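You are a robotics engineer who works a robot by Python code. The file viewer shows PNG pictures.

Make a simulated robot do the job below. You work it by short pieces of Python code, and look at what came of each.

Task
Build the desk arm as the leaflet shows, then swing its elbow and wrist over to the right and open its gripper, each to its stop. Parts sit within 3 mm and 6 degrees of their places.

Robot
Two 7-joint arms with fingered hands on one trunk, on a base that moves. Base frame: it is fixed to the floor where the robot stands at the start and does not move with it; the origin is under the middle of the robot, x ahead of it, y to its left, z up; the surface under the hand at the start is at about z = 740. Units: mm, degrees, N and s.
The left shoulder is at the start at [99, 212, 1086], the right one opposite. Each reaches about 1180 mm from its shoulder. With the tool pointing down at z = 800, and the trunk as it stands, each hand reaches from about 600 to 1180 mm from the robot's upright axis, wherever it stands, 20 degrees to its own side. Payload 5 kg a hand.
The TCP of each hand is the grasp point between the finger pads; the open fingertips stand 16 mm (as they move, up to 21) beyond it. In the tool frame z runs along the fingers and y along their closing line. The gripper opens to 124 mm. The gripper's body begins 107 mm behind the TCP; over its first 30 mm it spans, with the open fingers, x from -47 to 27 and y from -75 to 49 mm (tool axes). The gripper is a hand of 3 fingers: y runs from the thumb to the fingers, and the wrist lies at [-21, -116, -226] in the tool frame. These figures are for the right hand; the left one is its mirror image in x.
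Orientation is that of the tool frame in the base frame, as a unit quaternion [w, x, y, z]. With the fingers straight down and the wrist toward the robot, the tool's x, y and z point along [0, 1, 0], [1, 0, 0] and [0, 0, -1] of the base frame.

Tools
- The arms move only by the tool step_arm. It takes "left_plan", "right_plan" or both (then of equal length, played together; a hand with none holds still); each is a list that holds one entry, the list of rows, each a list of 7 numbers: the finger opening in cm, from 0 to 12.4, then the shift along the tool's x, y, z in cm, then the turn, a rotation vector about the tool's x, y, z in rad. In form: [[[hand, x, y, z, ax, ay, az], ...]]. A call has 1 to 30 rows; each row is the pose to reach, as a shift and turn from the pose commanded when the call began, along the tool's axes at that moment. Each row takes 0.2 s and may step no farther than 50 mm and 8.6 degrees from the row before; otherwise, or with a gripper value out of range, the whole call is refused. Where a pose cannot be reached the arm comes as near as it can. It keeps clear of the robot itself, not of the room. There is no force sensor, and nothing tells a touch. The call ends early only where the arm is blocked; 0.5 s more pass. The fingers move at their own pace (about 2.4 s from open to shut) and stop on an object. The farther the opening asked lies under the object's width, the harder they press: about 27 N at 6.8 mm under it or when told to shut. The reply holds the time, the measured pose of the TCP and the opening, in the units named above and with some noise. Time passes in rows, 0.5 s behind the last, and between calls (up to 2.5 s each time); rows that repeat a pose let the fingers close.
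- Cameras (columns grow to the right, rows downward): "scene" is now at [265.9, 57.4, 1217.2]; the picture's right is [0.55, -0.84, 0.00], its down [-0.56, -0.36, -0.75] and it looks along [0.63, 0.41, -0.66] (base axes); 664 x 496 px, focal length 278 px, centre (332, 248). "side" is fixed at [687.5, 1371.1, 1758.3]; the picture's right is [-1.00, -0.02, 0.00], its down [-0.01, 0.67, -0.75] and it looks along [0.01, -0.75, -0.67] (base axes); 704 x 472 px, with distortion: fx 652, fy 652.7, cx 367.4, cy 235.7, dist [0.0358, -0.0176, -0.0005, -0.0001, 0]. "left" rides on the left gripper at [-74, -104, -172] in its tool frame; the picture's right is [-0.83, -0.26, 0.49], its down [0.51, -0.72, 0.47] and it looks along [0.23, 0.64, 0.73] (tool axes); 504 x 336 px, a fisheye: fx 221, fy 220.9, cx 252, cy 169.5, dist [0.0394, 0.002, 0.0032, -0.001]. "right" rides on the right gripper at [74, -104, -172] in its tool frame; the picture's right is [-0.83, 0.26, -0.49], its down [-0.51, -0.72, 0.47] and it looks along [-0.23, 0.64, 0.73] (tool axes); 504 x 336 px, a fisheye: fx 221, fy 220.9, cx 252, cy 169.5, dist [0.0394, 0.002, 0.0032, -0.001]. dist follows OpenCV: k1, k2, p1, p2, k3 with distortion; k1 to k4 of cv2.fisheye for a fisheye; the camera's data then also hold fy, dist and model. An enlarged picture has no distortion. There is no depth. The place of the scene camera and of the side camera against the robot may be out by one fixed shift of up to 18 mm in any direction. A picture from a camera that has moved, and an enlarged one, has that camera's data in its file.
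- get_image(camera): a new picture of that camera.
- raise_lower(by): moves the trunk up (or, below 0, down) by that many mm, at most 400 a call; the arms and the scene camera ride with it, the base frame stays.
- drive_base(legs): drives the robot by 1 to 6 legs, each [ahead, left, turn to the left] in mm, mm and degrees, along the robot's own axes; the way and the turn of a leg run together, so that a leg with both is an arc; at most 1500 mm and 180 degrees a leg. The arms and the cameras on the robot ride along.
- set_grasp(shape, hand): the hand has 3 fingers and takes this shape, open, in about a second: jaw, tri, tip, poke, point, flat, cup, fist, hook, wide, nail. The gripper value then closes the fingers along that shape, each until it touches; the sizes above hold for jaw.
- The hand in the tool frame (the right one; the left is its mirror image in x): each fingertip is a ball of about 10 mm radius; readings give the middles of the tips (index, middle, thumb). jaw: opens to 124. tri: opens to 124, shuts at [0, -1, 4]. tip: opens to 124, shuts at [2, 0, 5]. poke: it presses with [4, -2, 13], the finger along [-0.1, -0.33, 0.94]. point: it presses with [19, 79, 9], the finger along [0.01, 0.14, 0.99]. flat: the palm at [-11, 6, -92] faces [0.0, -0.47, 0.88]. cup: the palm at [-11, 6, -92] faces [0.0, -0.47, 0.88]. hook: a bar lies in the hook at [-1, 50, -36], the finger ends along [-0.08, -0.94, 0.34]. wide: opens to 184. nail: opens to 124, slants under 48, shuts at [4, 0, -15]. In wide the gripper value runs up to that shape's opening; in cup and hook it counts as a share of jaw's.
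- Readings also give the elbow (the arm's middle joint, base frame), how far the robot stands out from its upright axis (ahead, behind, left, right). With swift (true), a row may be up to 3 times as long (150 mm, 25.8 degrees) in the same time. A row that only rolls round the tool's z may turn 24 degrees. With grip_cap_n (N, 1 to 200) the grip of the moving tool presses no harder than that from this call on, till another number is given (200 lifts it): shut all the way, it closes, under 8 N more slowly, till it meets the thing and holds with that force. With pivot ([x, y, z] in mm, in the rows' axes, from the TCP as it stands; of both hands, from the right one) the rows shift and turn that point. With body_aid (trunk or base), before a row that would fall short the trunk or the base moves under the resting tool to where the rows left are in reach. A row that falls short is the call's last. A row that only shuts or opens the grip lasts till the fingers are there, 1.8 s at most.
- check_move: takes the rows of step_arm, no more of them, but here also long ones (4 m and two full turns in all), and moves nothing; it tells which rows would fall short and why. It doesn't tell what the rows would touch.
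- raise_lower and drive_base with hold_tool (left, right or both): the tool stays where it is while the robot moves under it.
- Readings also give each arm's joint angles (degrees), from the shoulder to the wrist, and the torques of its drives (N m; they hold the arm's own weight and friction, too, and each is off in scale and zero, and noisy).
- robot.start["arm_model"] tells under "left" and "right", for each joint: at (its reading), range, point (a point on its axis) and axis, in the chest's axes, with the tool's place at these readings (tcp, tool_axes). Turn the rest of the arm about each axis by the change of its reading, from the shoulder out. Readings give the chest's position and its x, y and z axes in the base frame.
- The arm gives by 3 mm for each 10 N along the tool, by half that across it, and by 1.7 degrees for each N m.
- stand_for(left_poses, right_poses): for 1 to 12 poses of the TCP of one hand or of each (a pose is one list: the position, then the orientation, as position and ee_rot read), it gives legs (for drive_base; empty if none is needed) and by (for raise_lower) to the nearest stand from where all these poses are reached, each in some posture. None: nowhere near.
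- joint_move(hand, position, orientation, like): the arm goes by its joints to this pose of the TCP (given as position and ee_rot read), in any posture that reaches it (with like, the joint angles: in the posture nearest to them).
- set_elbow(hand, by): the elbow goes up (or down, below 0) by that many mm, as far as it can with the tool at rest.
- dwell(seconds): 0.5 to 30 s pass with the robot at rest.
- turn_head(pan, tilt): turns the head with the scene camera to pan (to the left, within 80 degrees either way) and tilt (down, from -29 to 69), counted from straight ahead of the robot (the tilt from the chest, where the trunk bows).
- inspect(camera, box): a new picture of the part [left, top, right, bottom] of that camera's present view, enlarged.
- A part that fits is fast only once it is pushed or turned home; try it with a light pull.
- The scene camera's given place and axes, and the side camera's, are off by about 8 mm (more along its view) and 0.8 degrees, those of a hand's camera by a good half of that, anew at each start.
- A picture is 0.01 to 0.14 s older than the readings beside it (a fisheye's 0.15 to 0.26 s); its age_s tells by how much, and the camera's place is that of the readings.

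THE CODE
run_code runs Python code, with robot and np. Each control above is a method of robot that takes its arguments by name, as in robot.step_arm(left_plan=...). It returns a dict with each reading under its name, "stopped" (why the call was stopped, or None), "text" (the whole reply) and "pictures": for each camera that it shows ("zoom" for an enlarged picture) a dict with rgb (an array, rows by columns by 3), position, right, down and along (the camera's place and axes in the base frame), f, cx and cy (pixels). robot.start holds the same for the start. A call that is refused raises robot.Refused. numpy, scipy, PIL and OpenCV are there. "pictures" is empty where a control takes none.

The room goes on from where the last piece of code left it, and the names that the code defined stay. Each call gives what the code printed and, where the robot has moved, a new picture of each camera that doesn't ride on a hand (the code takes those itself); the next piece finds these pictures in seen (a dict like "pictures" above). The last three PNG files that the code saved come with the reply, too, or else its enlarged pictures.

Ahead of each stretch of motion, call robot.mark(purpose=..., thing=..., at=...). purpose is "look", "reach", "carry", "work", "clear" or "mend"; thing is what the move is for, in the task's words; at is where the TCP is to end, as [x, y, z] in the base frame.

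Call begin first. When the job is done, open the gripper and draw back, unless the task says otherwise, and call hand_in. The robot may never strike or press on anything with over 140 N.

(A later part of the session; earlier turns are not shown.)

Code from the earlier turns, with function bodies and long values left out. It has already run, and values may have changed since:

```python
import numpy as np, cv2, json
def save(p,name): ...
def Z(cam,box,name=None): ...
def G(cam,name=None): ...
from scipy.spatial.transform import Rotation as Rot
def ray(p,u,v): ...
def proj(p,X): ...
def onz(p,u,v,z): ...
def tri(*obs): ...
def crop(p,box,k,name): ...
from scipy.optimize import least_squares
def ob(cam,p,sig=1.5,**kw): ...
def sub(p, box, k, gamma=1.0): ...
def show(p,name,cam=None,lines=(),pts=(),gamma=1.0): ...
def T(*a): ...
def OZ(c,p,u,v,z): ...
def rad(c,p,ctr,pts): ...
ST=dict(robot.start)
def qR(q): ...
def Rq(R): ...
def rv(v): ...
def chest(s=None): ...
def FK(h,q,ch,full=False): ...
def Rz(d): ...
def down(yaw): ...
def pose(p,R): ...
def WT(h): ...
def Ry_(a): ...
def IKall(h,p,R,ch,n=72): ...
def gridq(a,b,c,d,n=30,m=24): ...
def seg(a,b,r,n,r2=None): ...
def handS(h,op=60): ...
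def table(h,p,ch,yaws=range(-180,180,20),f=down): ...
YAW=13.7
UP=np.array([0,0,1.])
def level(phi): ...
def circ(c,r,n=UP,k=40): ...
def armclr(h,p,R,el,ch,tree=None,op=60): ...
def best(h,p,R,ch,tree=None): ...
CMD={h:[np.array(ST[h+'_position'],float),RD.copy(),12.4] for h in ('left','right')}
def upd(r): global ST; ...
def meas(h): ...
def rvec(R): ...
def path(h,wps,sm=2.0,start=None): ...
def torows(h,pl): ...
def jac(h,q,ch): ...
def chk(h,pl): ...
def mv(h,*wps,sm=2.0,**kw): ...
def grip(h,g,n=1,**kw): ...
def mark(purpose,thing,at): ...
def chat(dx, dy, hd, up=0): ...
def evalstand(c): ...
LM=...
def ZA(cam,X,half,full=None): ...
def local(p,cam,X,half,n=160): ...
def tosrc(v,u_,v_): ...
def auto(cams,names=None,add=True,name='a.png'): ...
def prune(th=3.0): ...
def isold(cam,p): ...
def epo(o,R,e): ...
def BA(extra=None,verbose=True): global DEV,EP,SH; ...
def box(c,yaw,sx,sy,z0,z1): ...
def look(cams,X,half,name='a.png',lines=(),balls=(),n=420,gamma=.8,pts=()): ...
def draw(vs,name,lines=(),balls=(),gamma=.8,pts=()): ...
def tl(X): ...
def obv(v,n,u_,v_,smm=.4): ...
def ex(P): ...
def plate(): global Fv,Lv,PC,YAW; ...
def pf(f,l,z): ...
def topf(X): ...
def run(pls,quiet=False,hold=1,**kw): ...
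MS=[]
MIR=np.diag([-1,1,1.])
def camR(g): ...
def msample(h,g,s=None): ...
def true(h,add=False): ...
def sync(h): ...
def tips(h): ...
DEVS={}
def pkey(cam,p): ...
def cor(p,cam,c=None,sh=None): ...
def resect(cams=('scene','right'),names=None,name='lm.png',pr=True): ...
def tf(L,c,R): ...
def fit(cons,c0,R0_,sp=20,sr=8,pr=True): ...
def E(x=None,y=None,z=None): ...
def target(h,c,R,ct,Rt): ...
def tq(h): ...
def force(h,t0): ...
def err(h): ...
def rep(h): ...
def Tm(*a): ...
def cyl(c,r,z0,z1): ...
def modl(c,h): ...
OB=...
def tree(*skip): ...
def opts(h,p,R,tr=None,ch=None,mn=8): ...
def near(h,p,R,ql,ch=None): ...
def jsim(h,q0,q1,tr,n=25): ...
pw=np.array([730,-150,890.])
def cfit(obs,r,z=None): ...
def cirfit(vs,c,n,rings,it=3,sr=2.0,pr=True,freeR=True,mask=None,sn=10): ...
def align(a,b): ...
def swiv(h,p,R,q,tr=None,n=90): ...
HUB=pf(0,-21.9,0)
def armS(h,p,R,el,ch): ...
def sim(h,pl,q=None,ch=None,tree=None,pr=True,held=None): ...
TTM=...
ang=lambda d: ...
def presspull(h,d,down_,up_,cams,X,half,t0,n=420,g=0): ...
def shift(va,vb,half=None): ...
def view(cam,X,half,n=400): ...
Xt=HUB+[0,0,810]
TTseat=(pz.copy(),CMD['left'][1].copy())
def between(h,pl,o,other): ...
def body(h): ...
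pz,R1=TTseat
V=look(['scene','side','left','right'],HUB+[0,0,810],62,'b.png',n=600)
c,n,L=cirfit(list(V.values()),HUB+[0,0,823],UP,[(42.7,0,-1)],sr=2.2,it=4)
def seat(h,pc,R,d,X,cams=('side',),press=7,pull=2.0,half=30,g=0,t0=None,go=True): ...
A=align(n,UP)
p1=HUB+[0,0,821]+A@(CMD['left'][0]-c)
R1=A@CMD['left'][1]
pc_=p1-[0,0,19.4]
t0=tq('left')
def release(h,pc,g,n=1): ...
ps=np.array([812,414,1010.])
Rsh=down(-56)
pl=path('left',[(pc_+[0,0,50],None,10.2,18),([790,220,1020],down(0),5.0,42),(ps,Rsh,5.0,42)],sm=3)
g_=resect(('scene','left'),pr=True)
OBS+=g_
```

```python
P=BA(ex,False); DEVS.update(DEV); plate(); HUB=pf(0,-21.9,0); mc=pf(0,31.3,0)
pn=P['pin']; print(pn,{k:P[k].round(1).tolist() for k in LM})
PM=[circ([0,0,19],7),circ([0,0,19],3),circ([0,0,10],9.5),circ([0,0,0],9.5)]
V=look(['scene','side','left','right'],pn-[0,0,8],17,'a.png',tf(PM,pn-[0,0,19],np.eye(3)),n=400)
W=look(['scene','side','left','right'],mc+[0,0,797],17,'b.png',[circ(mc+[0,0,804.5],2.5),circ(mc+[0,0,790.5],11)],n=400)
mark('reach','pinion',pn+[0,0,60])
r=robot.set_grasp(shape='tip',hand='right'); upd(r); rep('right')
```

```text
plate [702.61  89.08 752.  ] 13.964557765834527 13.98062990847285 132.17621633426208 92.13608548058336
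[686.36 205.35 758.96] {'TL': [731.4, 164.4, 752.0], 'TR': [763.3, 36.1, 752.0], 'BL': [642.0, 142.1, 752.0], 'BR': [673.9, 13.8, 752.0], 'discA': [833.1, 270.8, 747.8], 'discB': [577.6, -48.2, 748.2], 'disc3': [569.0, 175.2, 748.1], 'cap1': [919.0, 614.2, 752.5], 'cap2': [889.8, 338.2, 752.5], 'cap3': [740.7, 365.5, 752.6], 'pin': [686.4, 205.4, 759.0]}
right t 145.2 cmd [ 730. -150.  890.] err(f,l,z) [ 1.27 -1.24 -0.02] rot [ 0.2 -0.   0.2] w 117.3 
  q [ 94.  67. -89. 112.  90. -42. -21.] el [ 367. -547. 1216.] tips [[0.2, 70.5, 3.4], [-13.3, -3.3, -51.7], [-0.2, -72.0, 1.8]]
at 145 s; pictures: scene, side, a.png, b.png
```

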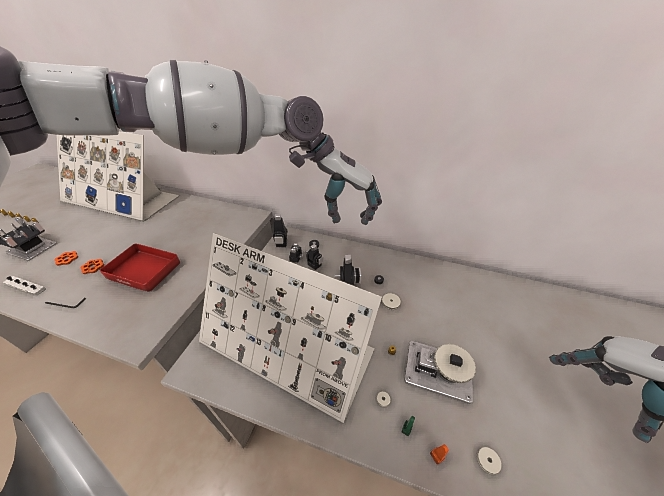

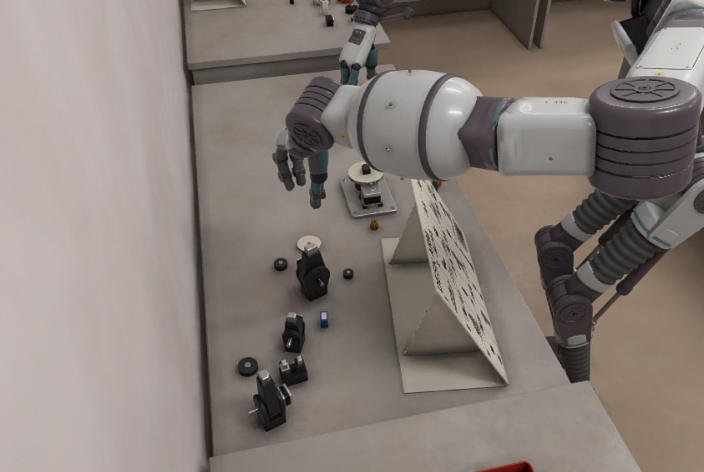

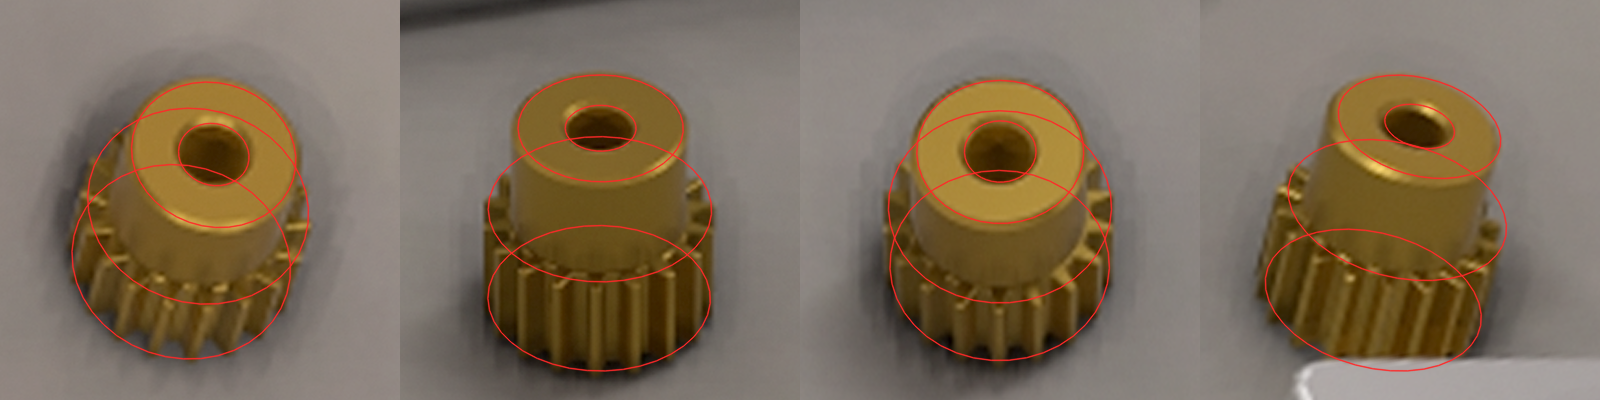

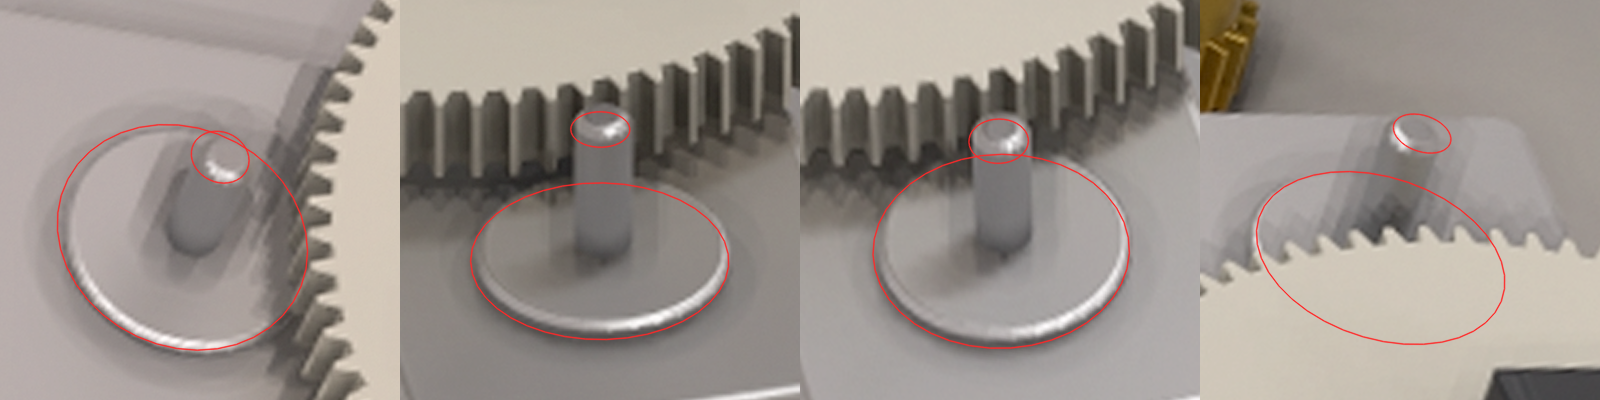

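```python
ZT=740.0
CMD['right'][2]=12.4
Rp=down(62); pp=np.r_[pn[:2],ZT+15+5]+Rp@[-1.0,0,0]-Rz(YAW)@[.6,-.6,0]
pl=path('right',[(pp+[10,-30,110],Rp,3.2,40),(pp+[0,0,70],Rp,3.2,25),(pp+[0,0,28],Rp,3.2,12)],sm=2.5)
o=sim('right',pl+[(pp,Rp,3.2)],tree=tree()); print(between('right',pl,o,body('left')))
mark('reach','pinion',pp+[0,0,28]); run({'right':pl})
g_=resect(('right',),pr=True); OBS+=g_
T3=tips('right')
V=look(['scene','side','left','right'],pn+[0,0,12],40,'a.png',tf(PM,pn-[0,0,19],np.eye(3)),T3[[0,2]],n=400)
```

```text
right 18 rows; end q [ 84.  30. -93. 106.  46. -46.  24.] elbow [ 540. -326. 1076.] maxerr 0.2 margin 28 hand 20 arm 102 dq 6
166.51820762631098
right t 149.3 cmd [686.51 205.32 788.  ] err(f,l,z) [-0.84 -0.75 -0.64] rot [0.1 0.3 0.1] w 32.0 
  q [ 86.  30. -92. 108.  49. -48.  24.] el [ 543. -330. 1087.] tips [[1.6, 25.6, 5.2], [-12.6, -5.9, -55.6], [0.1, -26.9, 2.9]]
right dev [-0.38 -0.53 -0.06  0.07 -0.07 -0.02] {'BL': 0.3, 'disc3': 0.2, 'cap3': 0.2, 'pin': 0.5}
at 149 s; pictures: scene, side, lm.png, a.png
```

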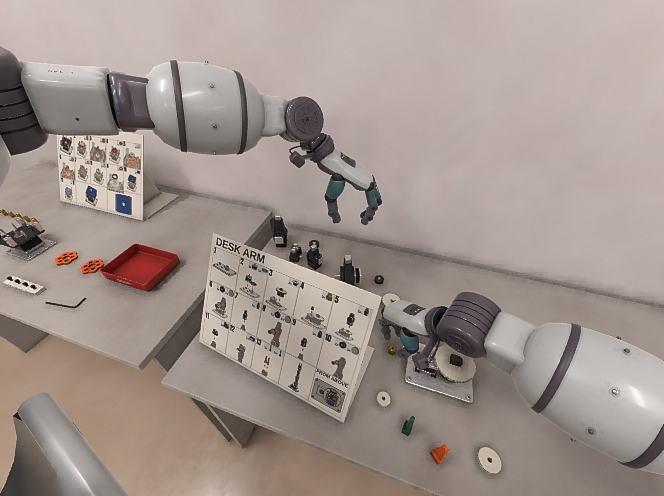

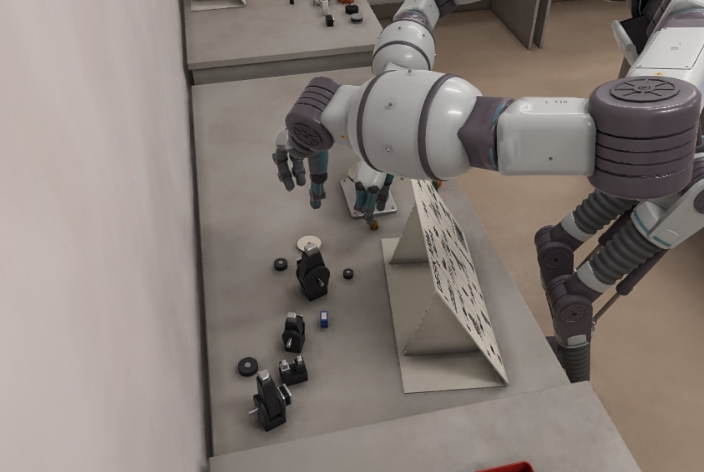

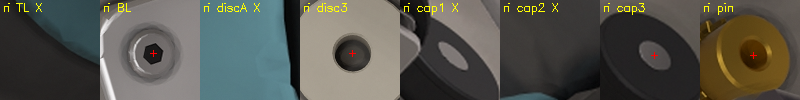

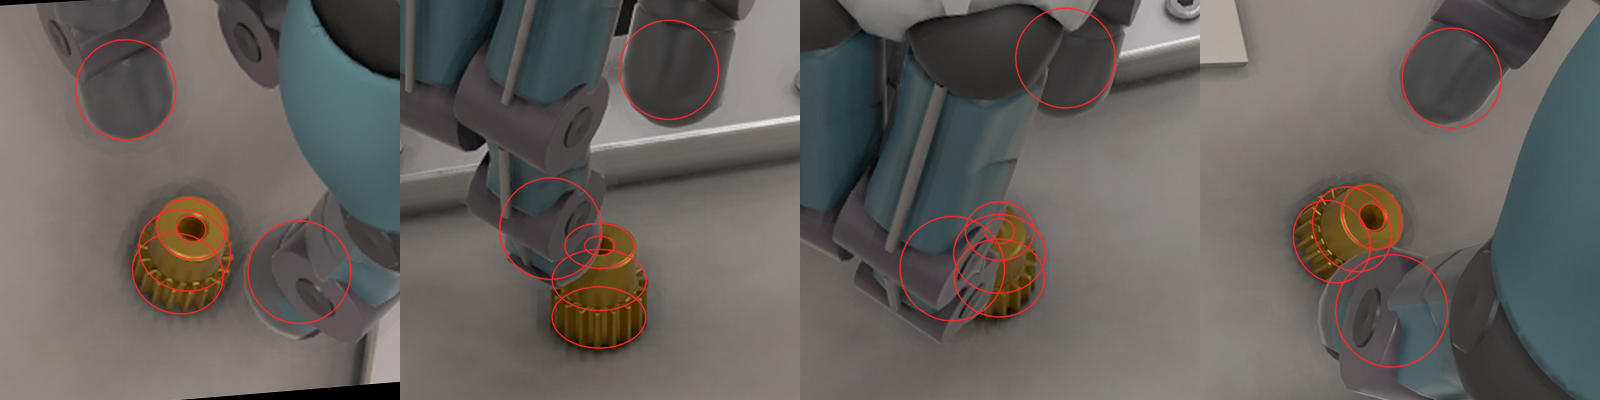

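```python
def act(h):
    g=G(h); d=DEVS.get(pkey(h,g),np.zeros(6)); Rc=camR(g)
    o=np.mean([m[0] for m in MS],0); Rm=Rot.from_matrix([m[1] for m in MS]).mean().as_matrix()
    if h=='left': Rm=MIR@Rm@MIR; o=MIR@o
    R=Rc@rv(np.radians(d[3:]))@Rm.T; return g['position']+Rc@d[:3]-R@o,R
pa_,Ra_=act('right'); e=pa_-CMD['right'][0]; print('hand off by',e,(Rz(YAW)@err('right')))
e=(e*2+Rz(YAW)@err('right'))/3
pp=np.r_[pn[:2],ZT+19.8]+Rp@[-1.1,0.3,0]-e
mv('right',(pp+[0,0,10],Rp,3.2,8),(pp,Rp,3.2,5),sm=1.5,hold=0)
grip('right',0,n=4,hold=0,grip_cap_n=12)
V=look(['scene','side','right'],pn-[0,0,5],28,'b.png',tf(PM,pn-[0,0,19],np.eye(3))[:2],n=400)
mark('carry','pinion',pp+[0,0,20])
mv('right',(pp+[0,0,20],None,0,7),sm=1.5)
V=look(['scene','side','right'],pn+[0,0,15],28,'a.png',tf(PM,pn+[0,0,1],np.eye(3)),n=400)
```

```text
hand off by [-1.68 -0.35 -0.61] [-0.64 -0.93 -0.64]
right t 150.8 cmd [688.8  205.65 760.42] err(f,l,z) [-0.6  -0.32 -0.71] rot [0.  0.3 0.2] w 32.0 
  q [ 84.  29. -93. 105.  48. -46.  23.] el [ 538. -326. 1074.] tips [[1.6, 25.6, 5.2], [-12.6, -5.9, -55.6], [0.1, -26.9, 2.9]]
right t 152.9 cmd [688.8  205.65 760.42] err(f,l,z) [-0.54 -0.23 -0.24] rot [0.1 0.2 0.2] w 9.3 
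  q [ 84.  29. -93. 105.  48. -46.  23.] el [ 538. -326. 1074.] tips [[2.7, 12.1, 4.3], [-13.2, -3.9, -66.5], [-0.1, -16.6, 3.6]]
right t 154.4 cmd [688.8  205.65 780.42] err(f,l,z) [ 0.15 -1.18  1.22] rot [0.1 0.1 0.2] w 9.2 
  q [ 86.  30. -93. 106.  49. -47.  24.] el [ 540. -328. 1087.] tips [[2.7, 12.1, 4.3], [-12.6, -2.9, -69.9], [-0.1, -16.6, 3.6]]
at 154 s; pictures: scene, side, b.png, a.png
```

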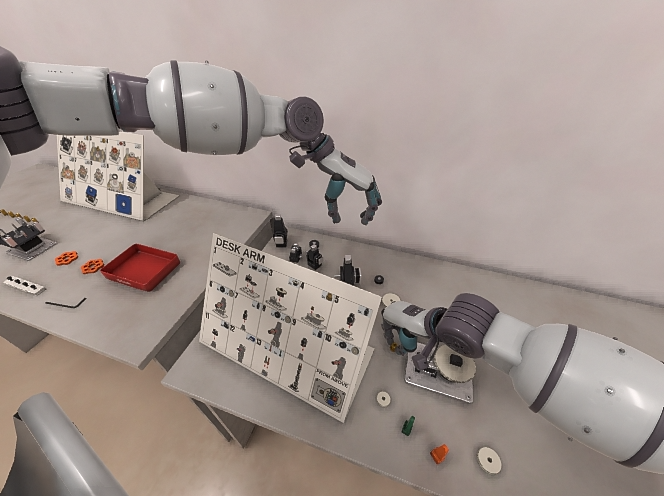

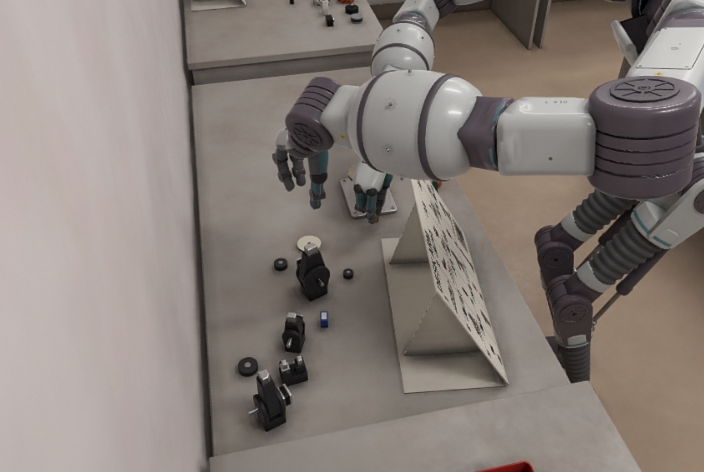

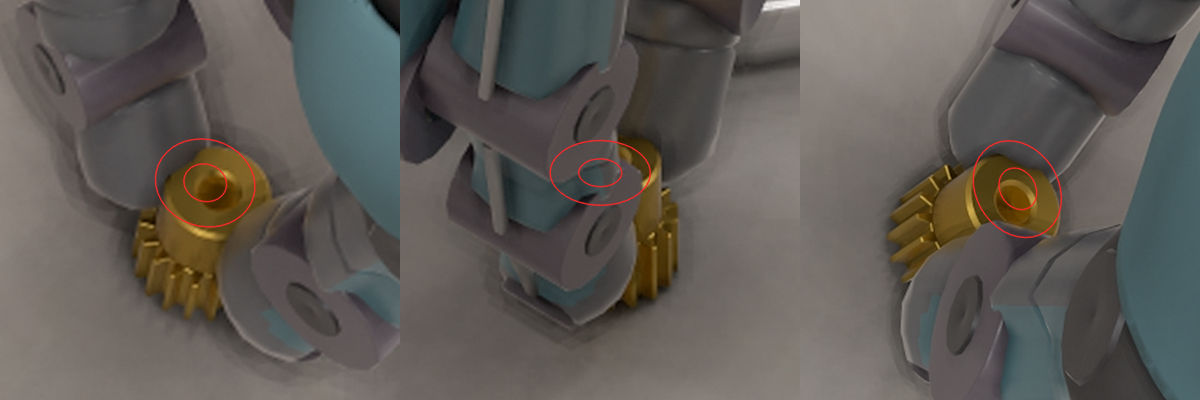

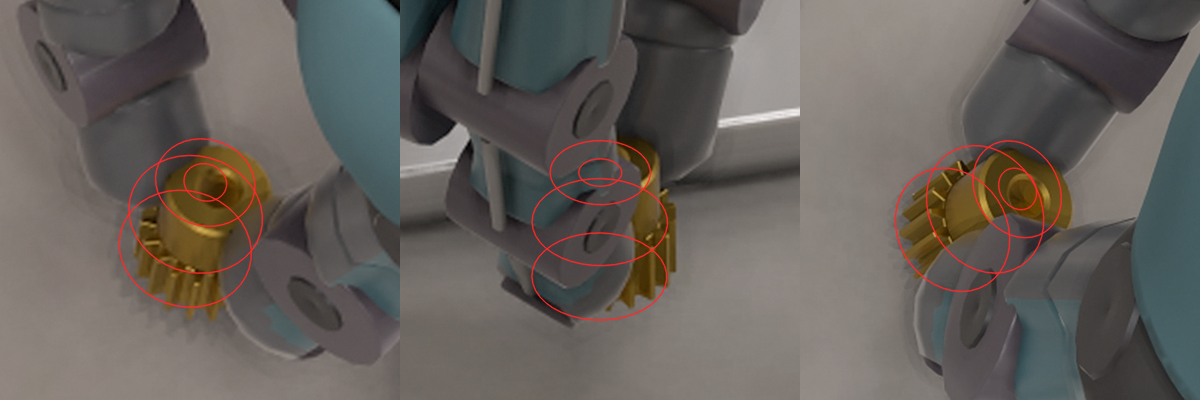

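```python
LM.pop('pin')
Rs=down(YAW-2); SHF=pf(-0.3,31.15,0)
ph=SHF+[0,0,829]-Rs@[1.3,-2.2,0]
p0=CMD['right'][0].copy()
pl=path('right',[(p0+[0,-5,62],down(50),0,18),(ph+[0,0,14],Rs,0,20),(ph,Rs,0,6)],sm=2); sim('right',pl,tree=tree('motor','tt'))
mark('carry','pinion',ph); run({'right':pl})
resect(('right','left','scene'),['TL','TR','BL','BR','disc3','cap2','discA'],pr=True)
V=look(['scene','side','left','right'],SHF+[0,0,815],22,'a.png',tf(PM,SHF+[0,0,809],np.eye(3)),n=450)
```

```text
right 13 rows; end q [ 78.  34. -83. 120.  24. -81.  73.] elbow [ 504. -361. 1053.] maxerr 0.2 margin 24 hand 56 arm 101 dq 7
right t 157.3 cmd [697.22 118.42 829.  ] err(f,l,z) [ 0.35 -0.62  1.33] rot [ 0.  -0.2  0.4] w 9.4 
  q [ 78.  34. -82. 120.  24. -81.  72.] el [ 501. -362. 1054.] tips [[2.7, 12.1, 4.3], [-12.3, -2.1, -70.5], [-0.1, -16.6, 3.6]]
right dev [-0.54  0.6  -1.12 -0.17 -0.06  0.08] {'TL': 0.1, 'BL': 0.2, 'BR': 0.3, 'disc3': 0.3, 'cap2': 0.0, 'discA': 0.1}
left dev [ 0.89 -0.19  0.28 -0.02  0.17 -0.06] {'TL': 0.3, 'TR': 0.4, 'BL': 0.0, 'disc3': 0.6, 'cap2': 0.1, 'discA': 0.1}
scene dev [-0.13 -0.03 -0.24  0.   -0.01  0.02] {'TL': 2.6, 'BL': 0.4, 'BR': 0.4, 'disc3': 0.2, 'cap2': 0.2, 'discA': 0.2}
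at 157 s; pictures: scene, side, lm.png, a.png
```

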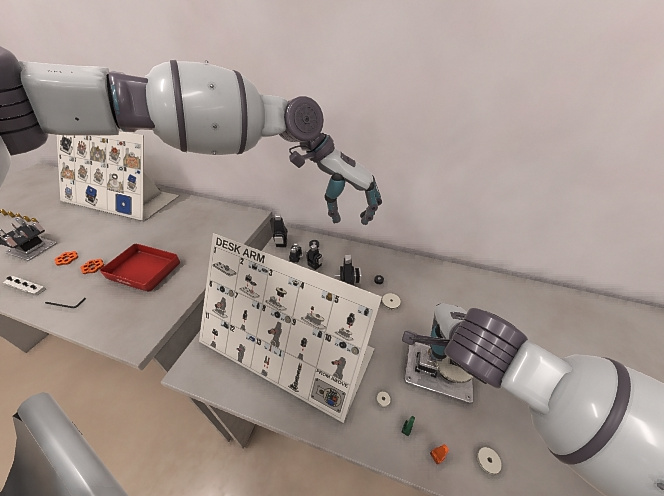

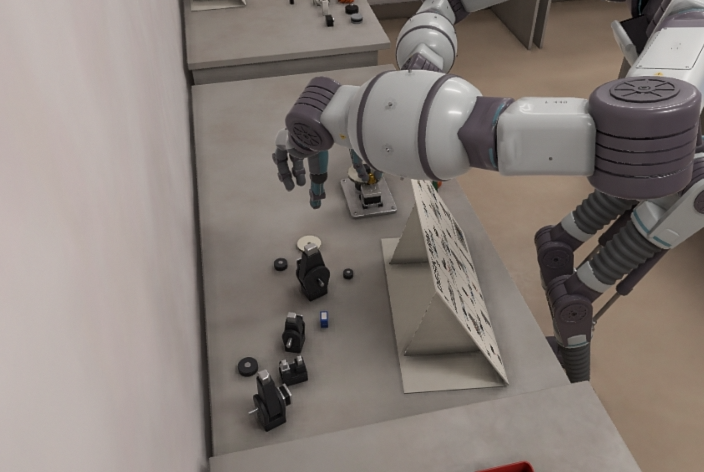

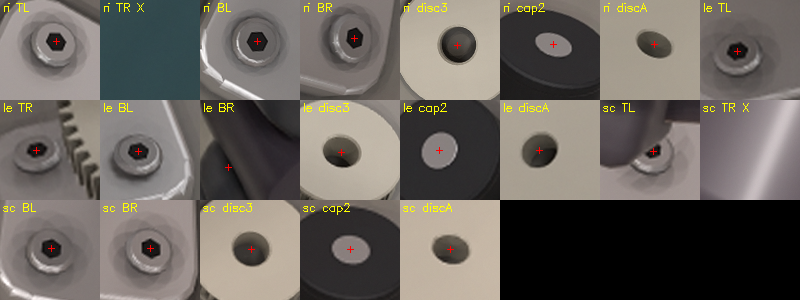

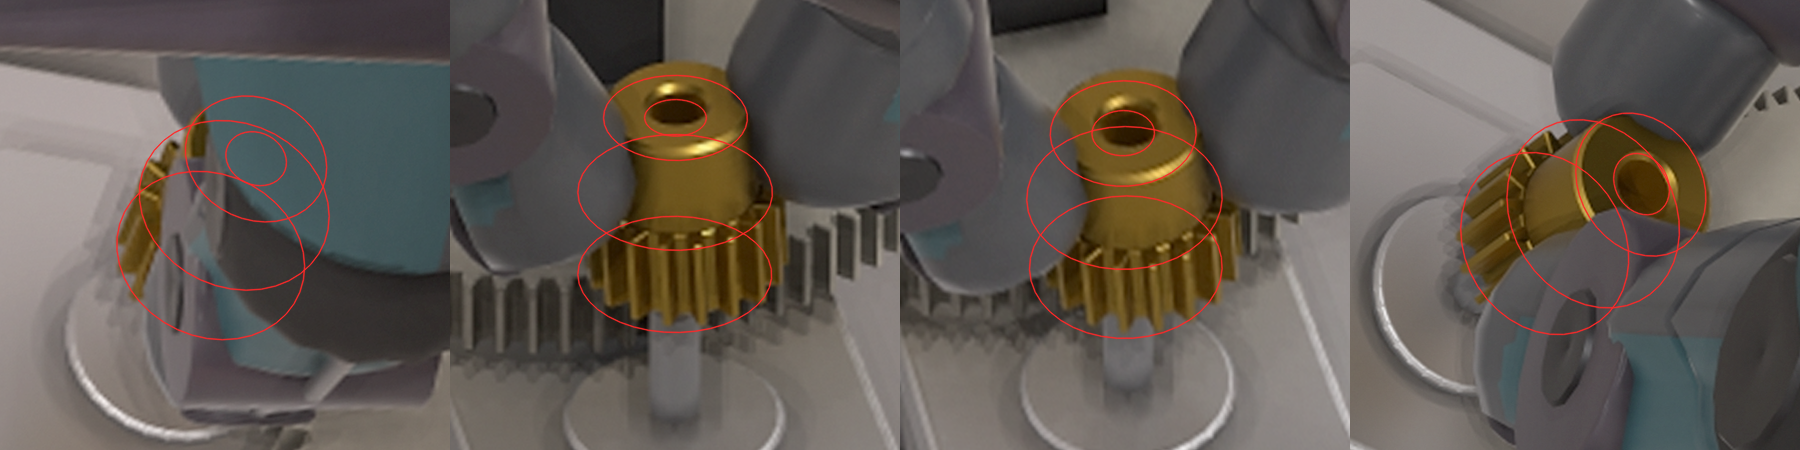

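```python
def fit(cons,c0,R0_,sp=20,sr=8,pr=True):
    """cons: (view, m, u, v); m = point, (a,b) edge, ('cyl',r) about model z, or ('cir',r,z)"""
    def res(x):
        c=c0+x[:3]; R=rv(np.radians(x[3:]))@R0_; r=[]
        for v,m,u_,v_ in cons:
            o,d=ray(v,u_,v_)
            if isinstance(m[0],str):
                n=R[:,2]
                if m[0]=='cyl': k=np.cross(n,d); r.append(abs((c-o)@k)/np.linalg.norm(k)-m[1])
                else:
                    cc=c+n*m[2]; W=o+d*((cc-o)@n)/(d@n)-cc; rr=np.linalg.norm(W); e=W/rr; k=np.cross(np.cross(n,e),d); r.append((rr-m[1])*abs(e@k)/np.linalg.norm(k))
                continue
            m=np.array(m,float)
            if m.ndim==1: e=R@m+c-o; r+=list(e-(e@d)*d)
            else:
                a,b=m@R.T+c; n=np.cross(b-a,d); r.append((a-o)@n/np.linalg.norm(n))
        return np.r_[np.array(r)/.3,x[:3]/sp,x[3:]/sr]
    s=least_squares(res,np.zeros(6),loss='soft_l1',f_scale=1.5); c=c0+s.x[:3]; R=rv(np.radians(s.x[3:]))@R0_
    if pr: print('fit',c,'plate',topf(c),'rot(f,l,z)',Rz(-YAW)@s.x[3:],'sd',np.sqrt(np.diag(np.linalg.inv(s.jac.T@s.jac))),'max res',(np.abs(s.fun[:-6]).max()*.3).round(2))
    return c,R
vs,vl,vr,vc=V['side'],V['left'],V['right'],V['scene']
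cons=[(vs,[0,0,19],225,108),(vs,('cyl',9.8),339,235),(vs,('cyl',9.8),140,265),(vs,('cir',9.8,0),235,322),(vs,('cir',7.1,19),225,62),
(vl,[0,0,19],229,118),(vl,('cyl',9.8),342,235),(vl,('cir',9.8,0),235,328),(vl,('cir',7.1,19),228,69),
(vr,[0,0,19],298,185),(vr,('cir',7.1,19),362,200),(vr,('cir',9.8,0),110,235),(vr,('cyl',9.8),165,153),(vc,('cir',9.8,0),119,250)]
c,R=fit(cons,SHF+[0,0,809],Rz(YAW))
PM=[circ([0,0,19],7.2),circ([0,0,19],3),circ([0,0,9],9.8),circ([0,0,0],9.8)]
draw([vc,vs,vl,vr],'a.png',tf(PM,c,R)+[circ(SHF+[0,0,805],2.5),circ(SHF+[0,0,790.5],11)])
```

```text
fit [693.22 118.69 810.28] plate [ -1.96  31.01 810.28] rot(f,l,z) [0.06 3.74 0.  ] sd [0.19 0.28 0.26 1.25 0.97 8.  ] max res 0.42
at 157 s; pictures: a.png
```

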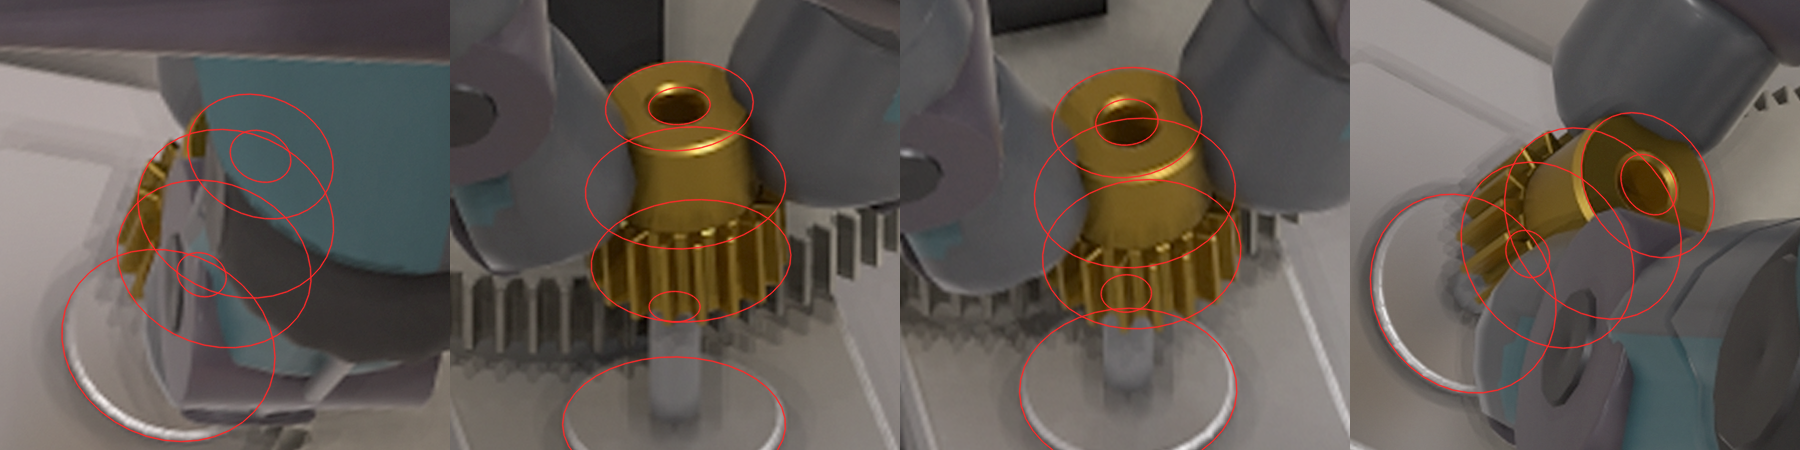

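```python
p1,R1=target('right',c,R,pf(-0.3,31.25,807.5),Rz(YAW)); t0r=tq('right'); pc_=p1-[0,0,16.5]
mark('carry','pinion',pc_)
mv('right',(p1,R1,0,1.5,2),(p1-[0,0,6],R1,0,2),(pc_,R1,0,3),sm=1.5); print(force('right',t0r))
V=look(['side','left','right'],SHF+[0,0,800],22,'a.png',tf(PM,SHF+[0,0,791],np.eye(3)),n=450)
```

```text
right t 159.6 cmd [697.58 118.77 809.93] err(f,l,z) [ 0.03 -0.06  2.66] rot [0.1 0.  0.4] w 9.9 
  q [ 76.  35. -84. 120.  18. -78.  74.] el [ 492. -364. 1040.] tips [[2.7, 12.1, 4.3], [-12.3, -2.1, -70.5], [-0.1, -16.6, 3.6]]
[-1.48 -0.08 -2.57]
at 160 s; pictures: scene, side, a.png
```

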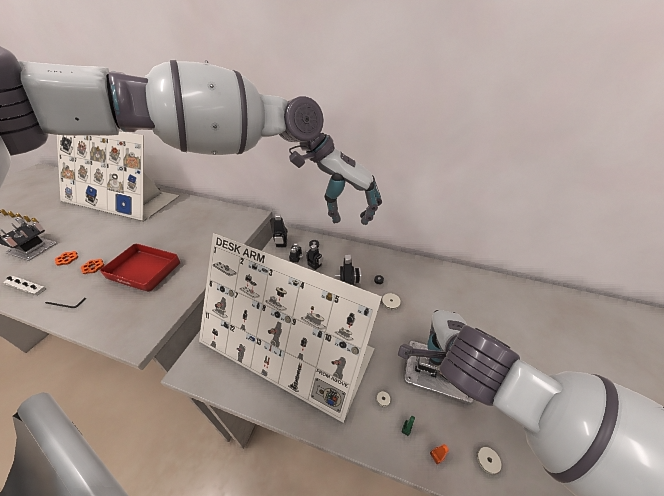

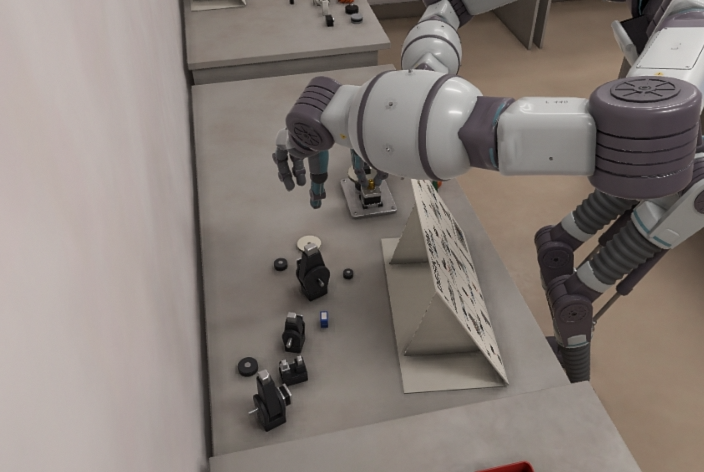

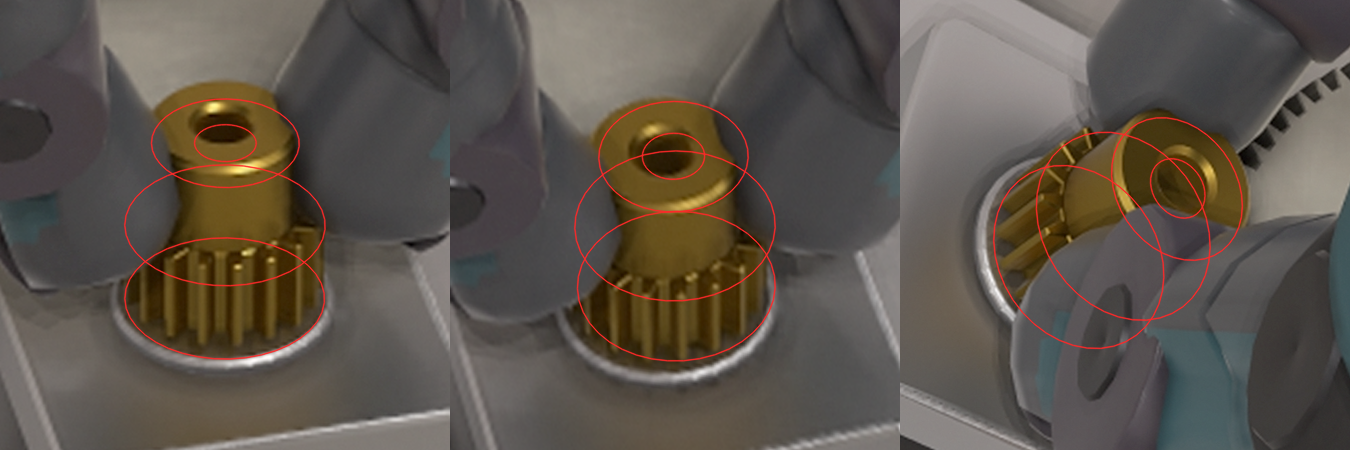

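```python
pc_=pc_+[0,0,1.5]
mark('work','pinion',pc_-[0,0,6])
va,vb=seat('right',pc_,R1,-UP,SHF+[0,0,798],('side','left'),press=6,pull=1.8,half=22,t0=t0r)
draw([va[0],vb[0],va[1],vb[1]],'a.png',tf(PM,SHF+[0,0,792.6],np.eye(3))[::3]+[circ(SHF+[0,0,790.5],11)])
```

```text
press err [ 0.37 -0.29  5.68] F [-1.59  0.77 -9.34] w 10.0
pull err [ 0.61 -0.34 -0.18] F [-3.34 -0.63  2.91] w 10.0
moved [(array([0., 0.]), 0.99), (array([-0.77, -1.21]), 0.97)]
at 162 s; pictures: scene, side, a.png
```

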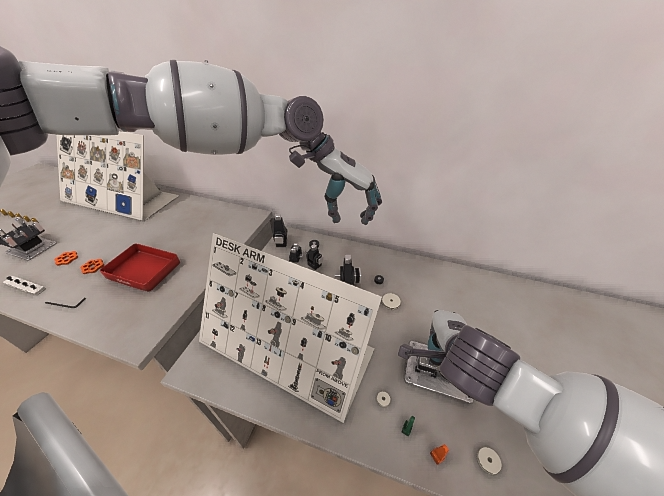

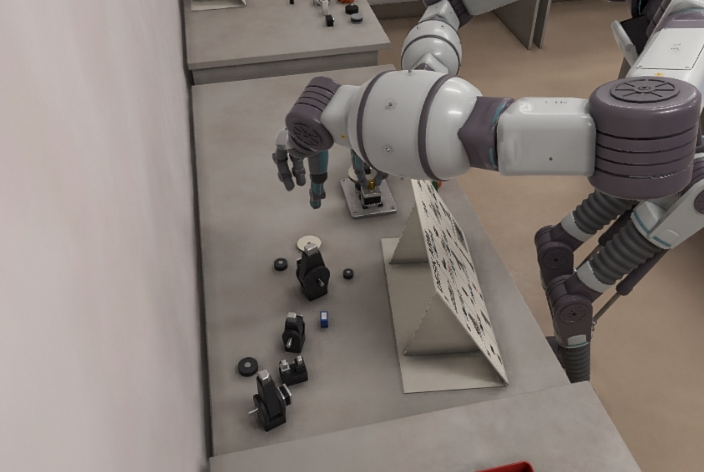

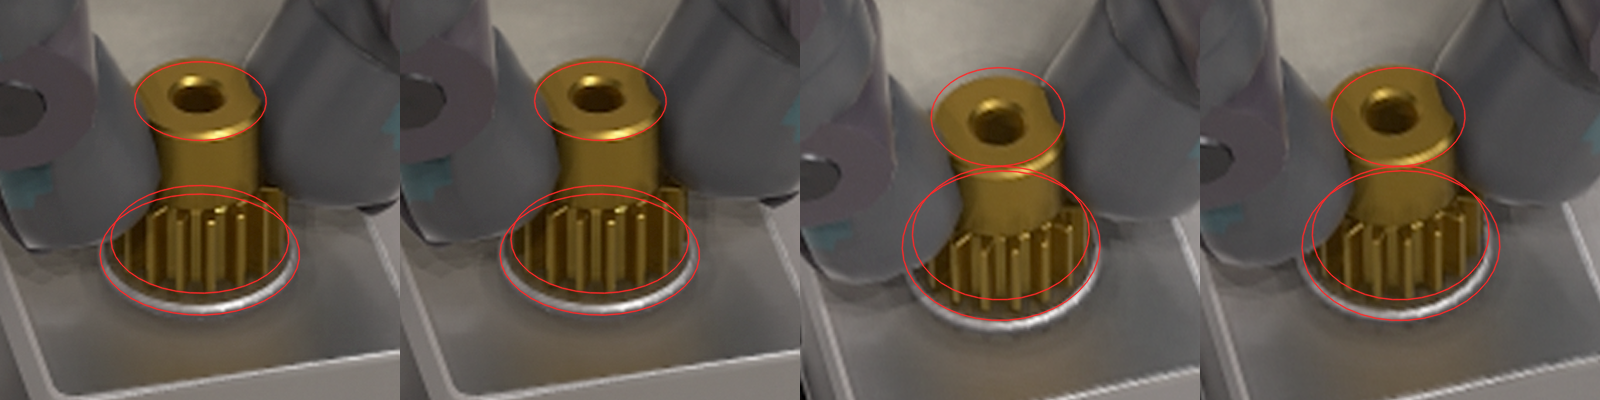

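```python
mv('right',(pc_+[0,0,3.3],None,0,2),sm=1,quiet=True); print(err('right'),force('right',t0r))
vc=view('side',SHF+[0,0,798],22); print(shift(va[0],vc,22))
draw([va[0],vc],'a.png',tf(PM,SHF+[0,0,792.6],np.eye(3))[::3]+[circ(SHF+[0,0,790.5],11)])
```

```text
[ 1.22 -0.52 -0.99] [-2.06 -0.77  4.34]
(array([-0.11, -0.66]), 0.97)
at 162 s; pictures: scene, side, a.png
```

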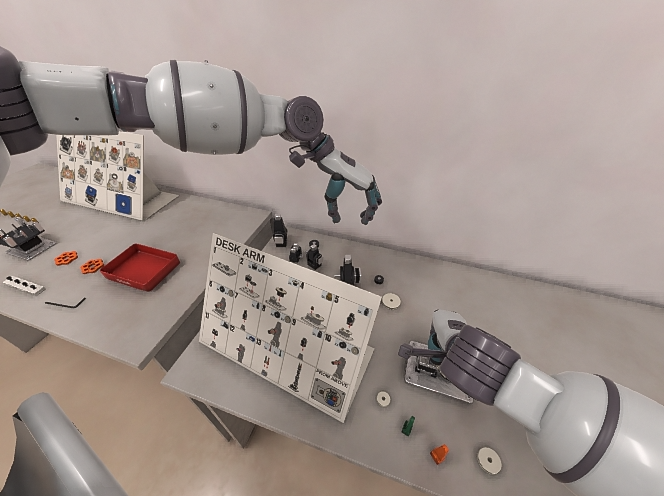

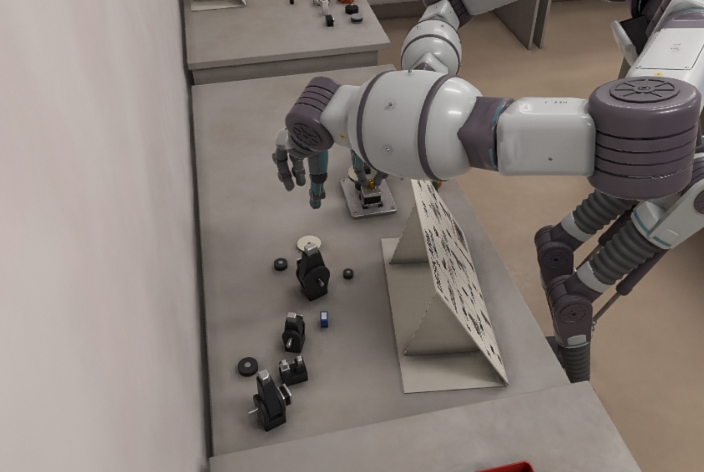

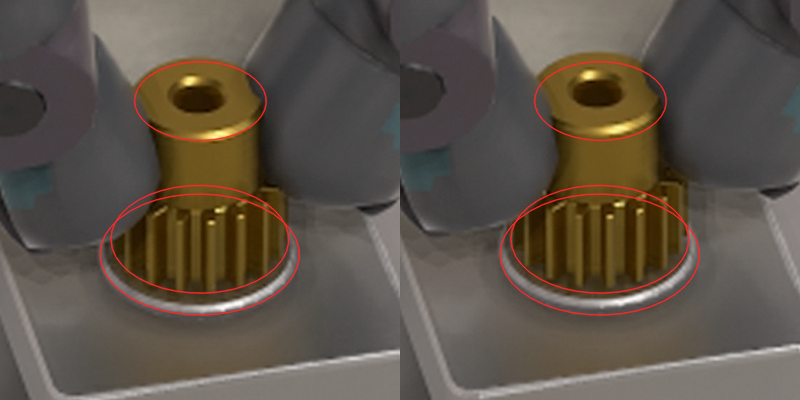

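```python
mark('clear','pinion',pw)
release('right',pc_,3.0); print(ST['right_gripper_width'])
pl=path('right',[(pc_+[0,0,45],None,3.0,16),(pw+[0,0,20],down(60),3.0,40)],sm=2.5); sim('right',pl,tree=tree('motor','tt'))
run({'right':pl},quiet=True)
OB['motor']=np.vstack([cyl(mc,28,750,788),cyl(mc,10,788,812)])
resect(('scene','left','right'),pr=False)
look(['scene','side','left','right'],pf(0,10,785),62,'b.png',tf(PM,SHF+[0,0,792.6],np.eye(3))[:1]+box(mc,YAW,42,42,750.3,788.3)[:1],n=400)
Vs=look(['scene','side','left'],[810,417,835],55,'a.png',n=620,gamma=.6)
```

```text
33.5
right 13 rows; end q [ 94.  67. -86. 113.  90. -45. -20.] elbow [ 364. -550. 1216.] maxerr 0.2 margin 19 hand 59 arm 132 dq 17
at 167 s; pictures: scene, side, lm.png, b.png, a.png
```

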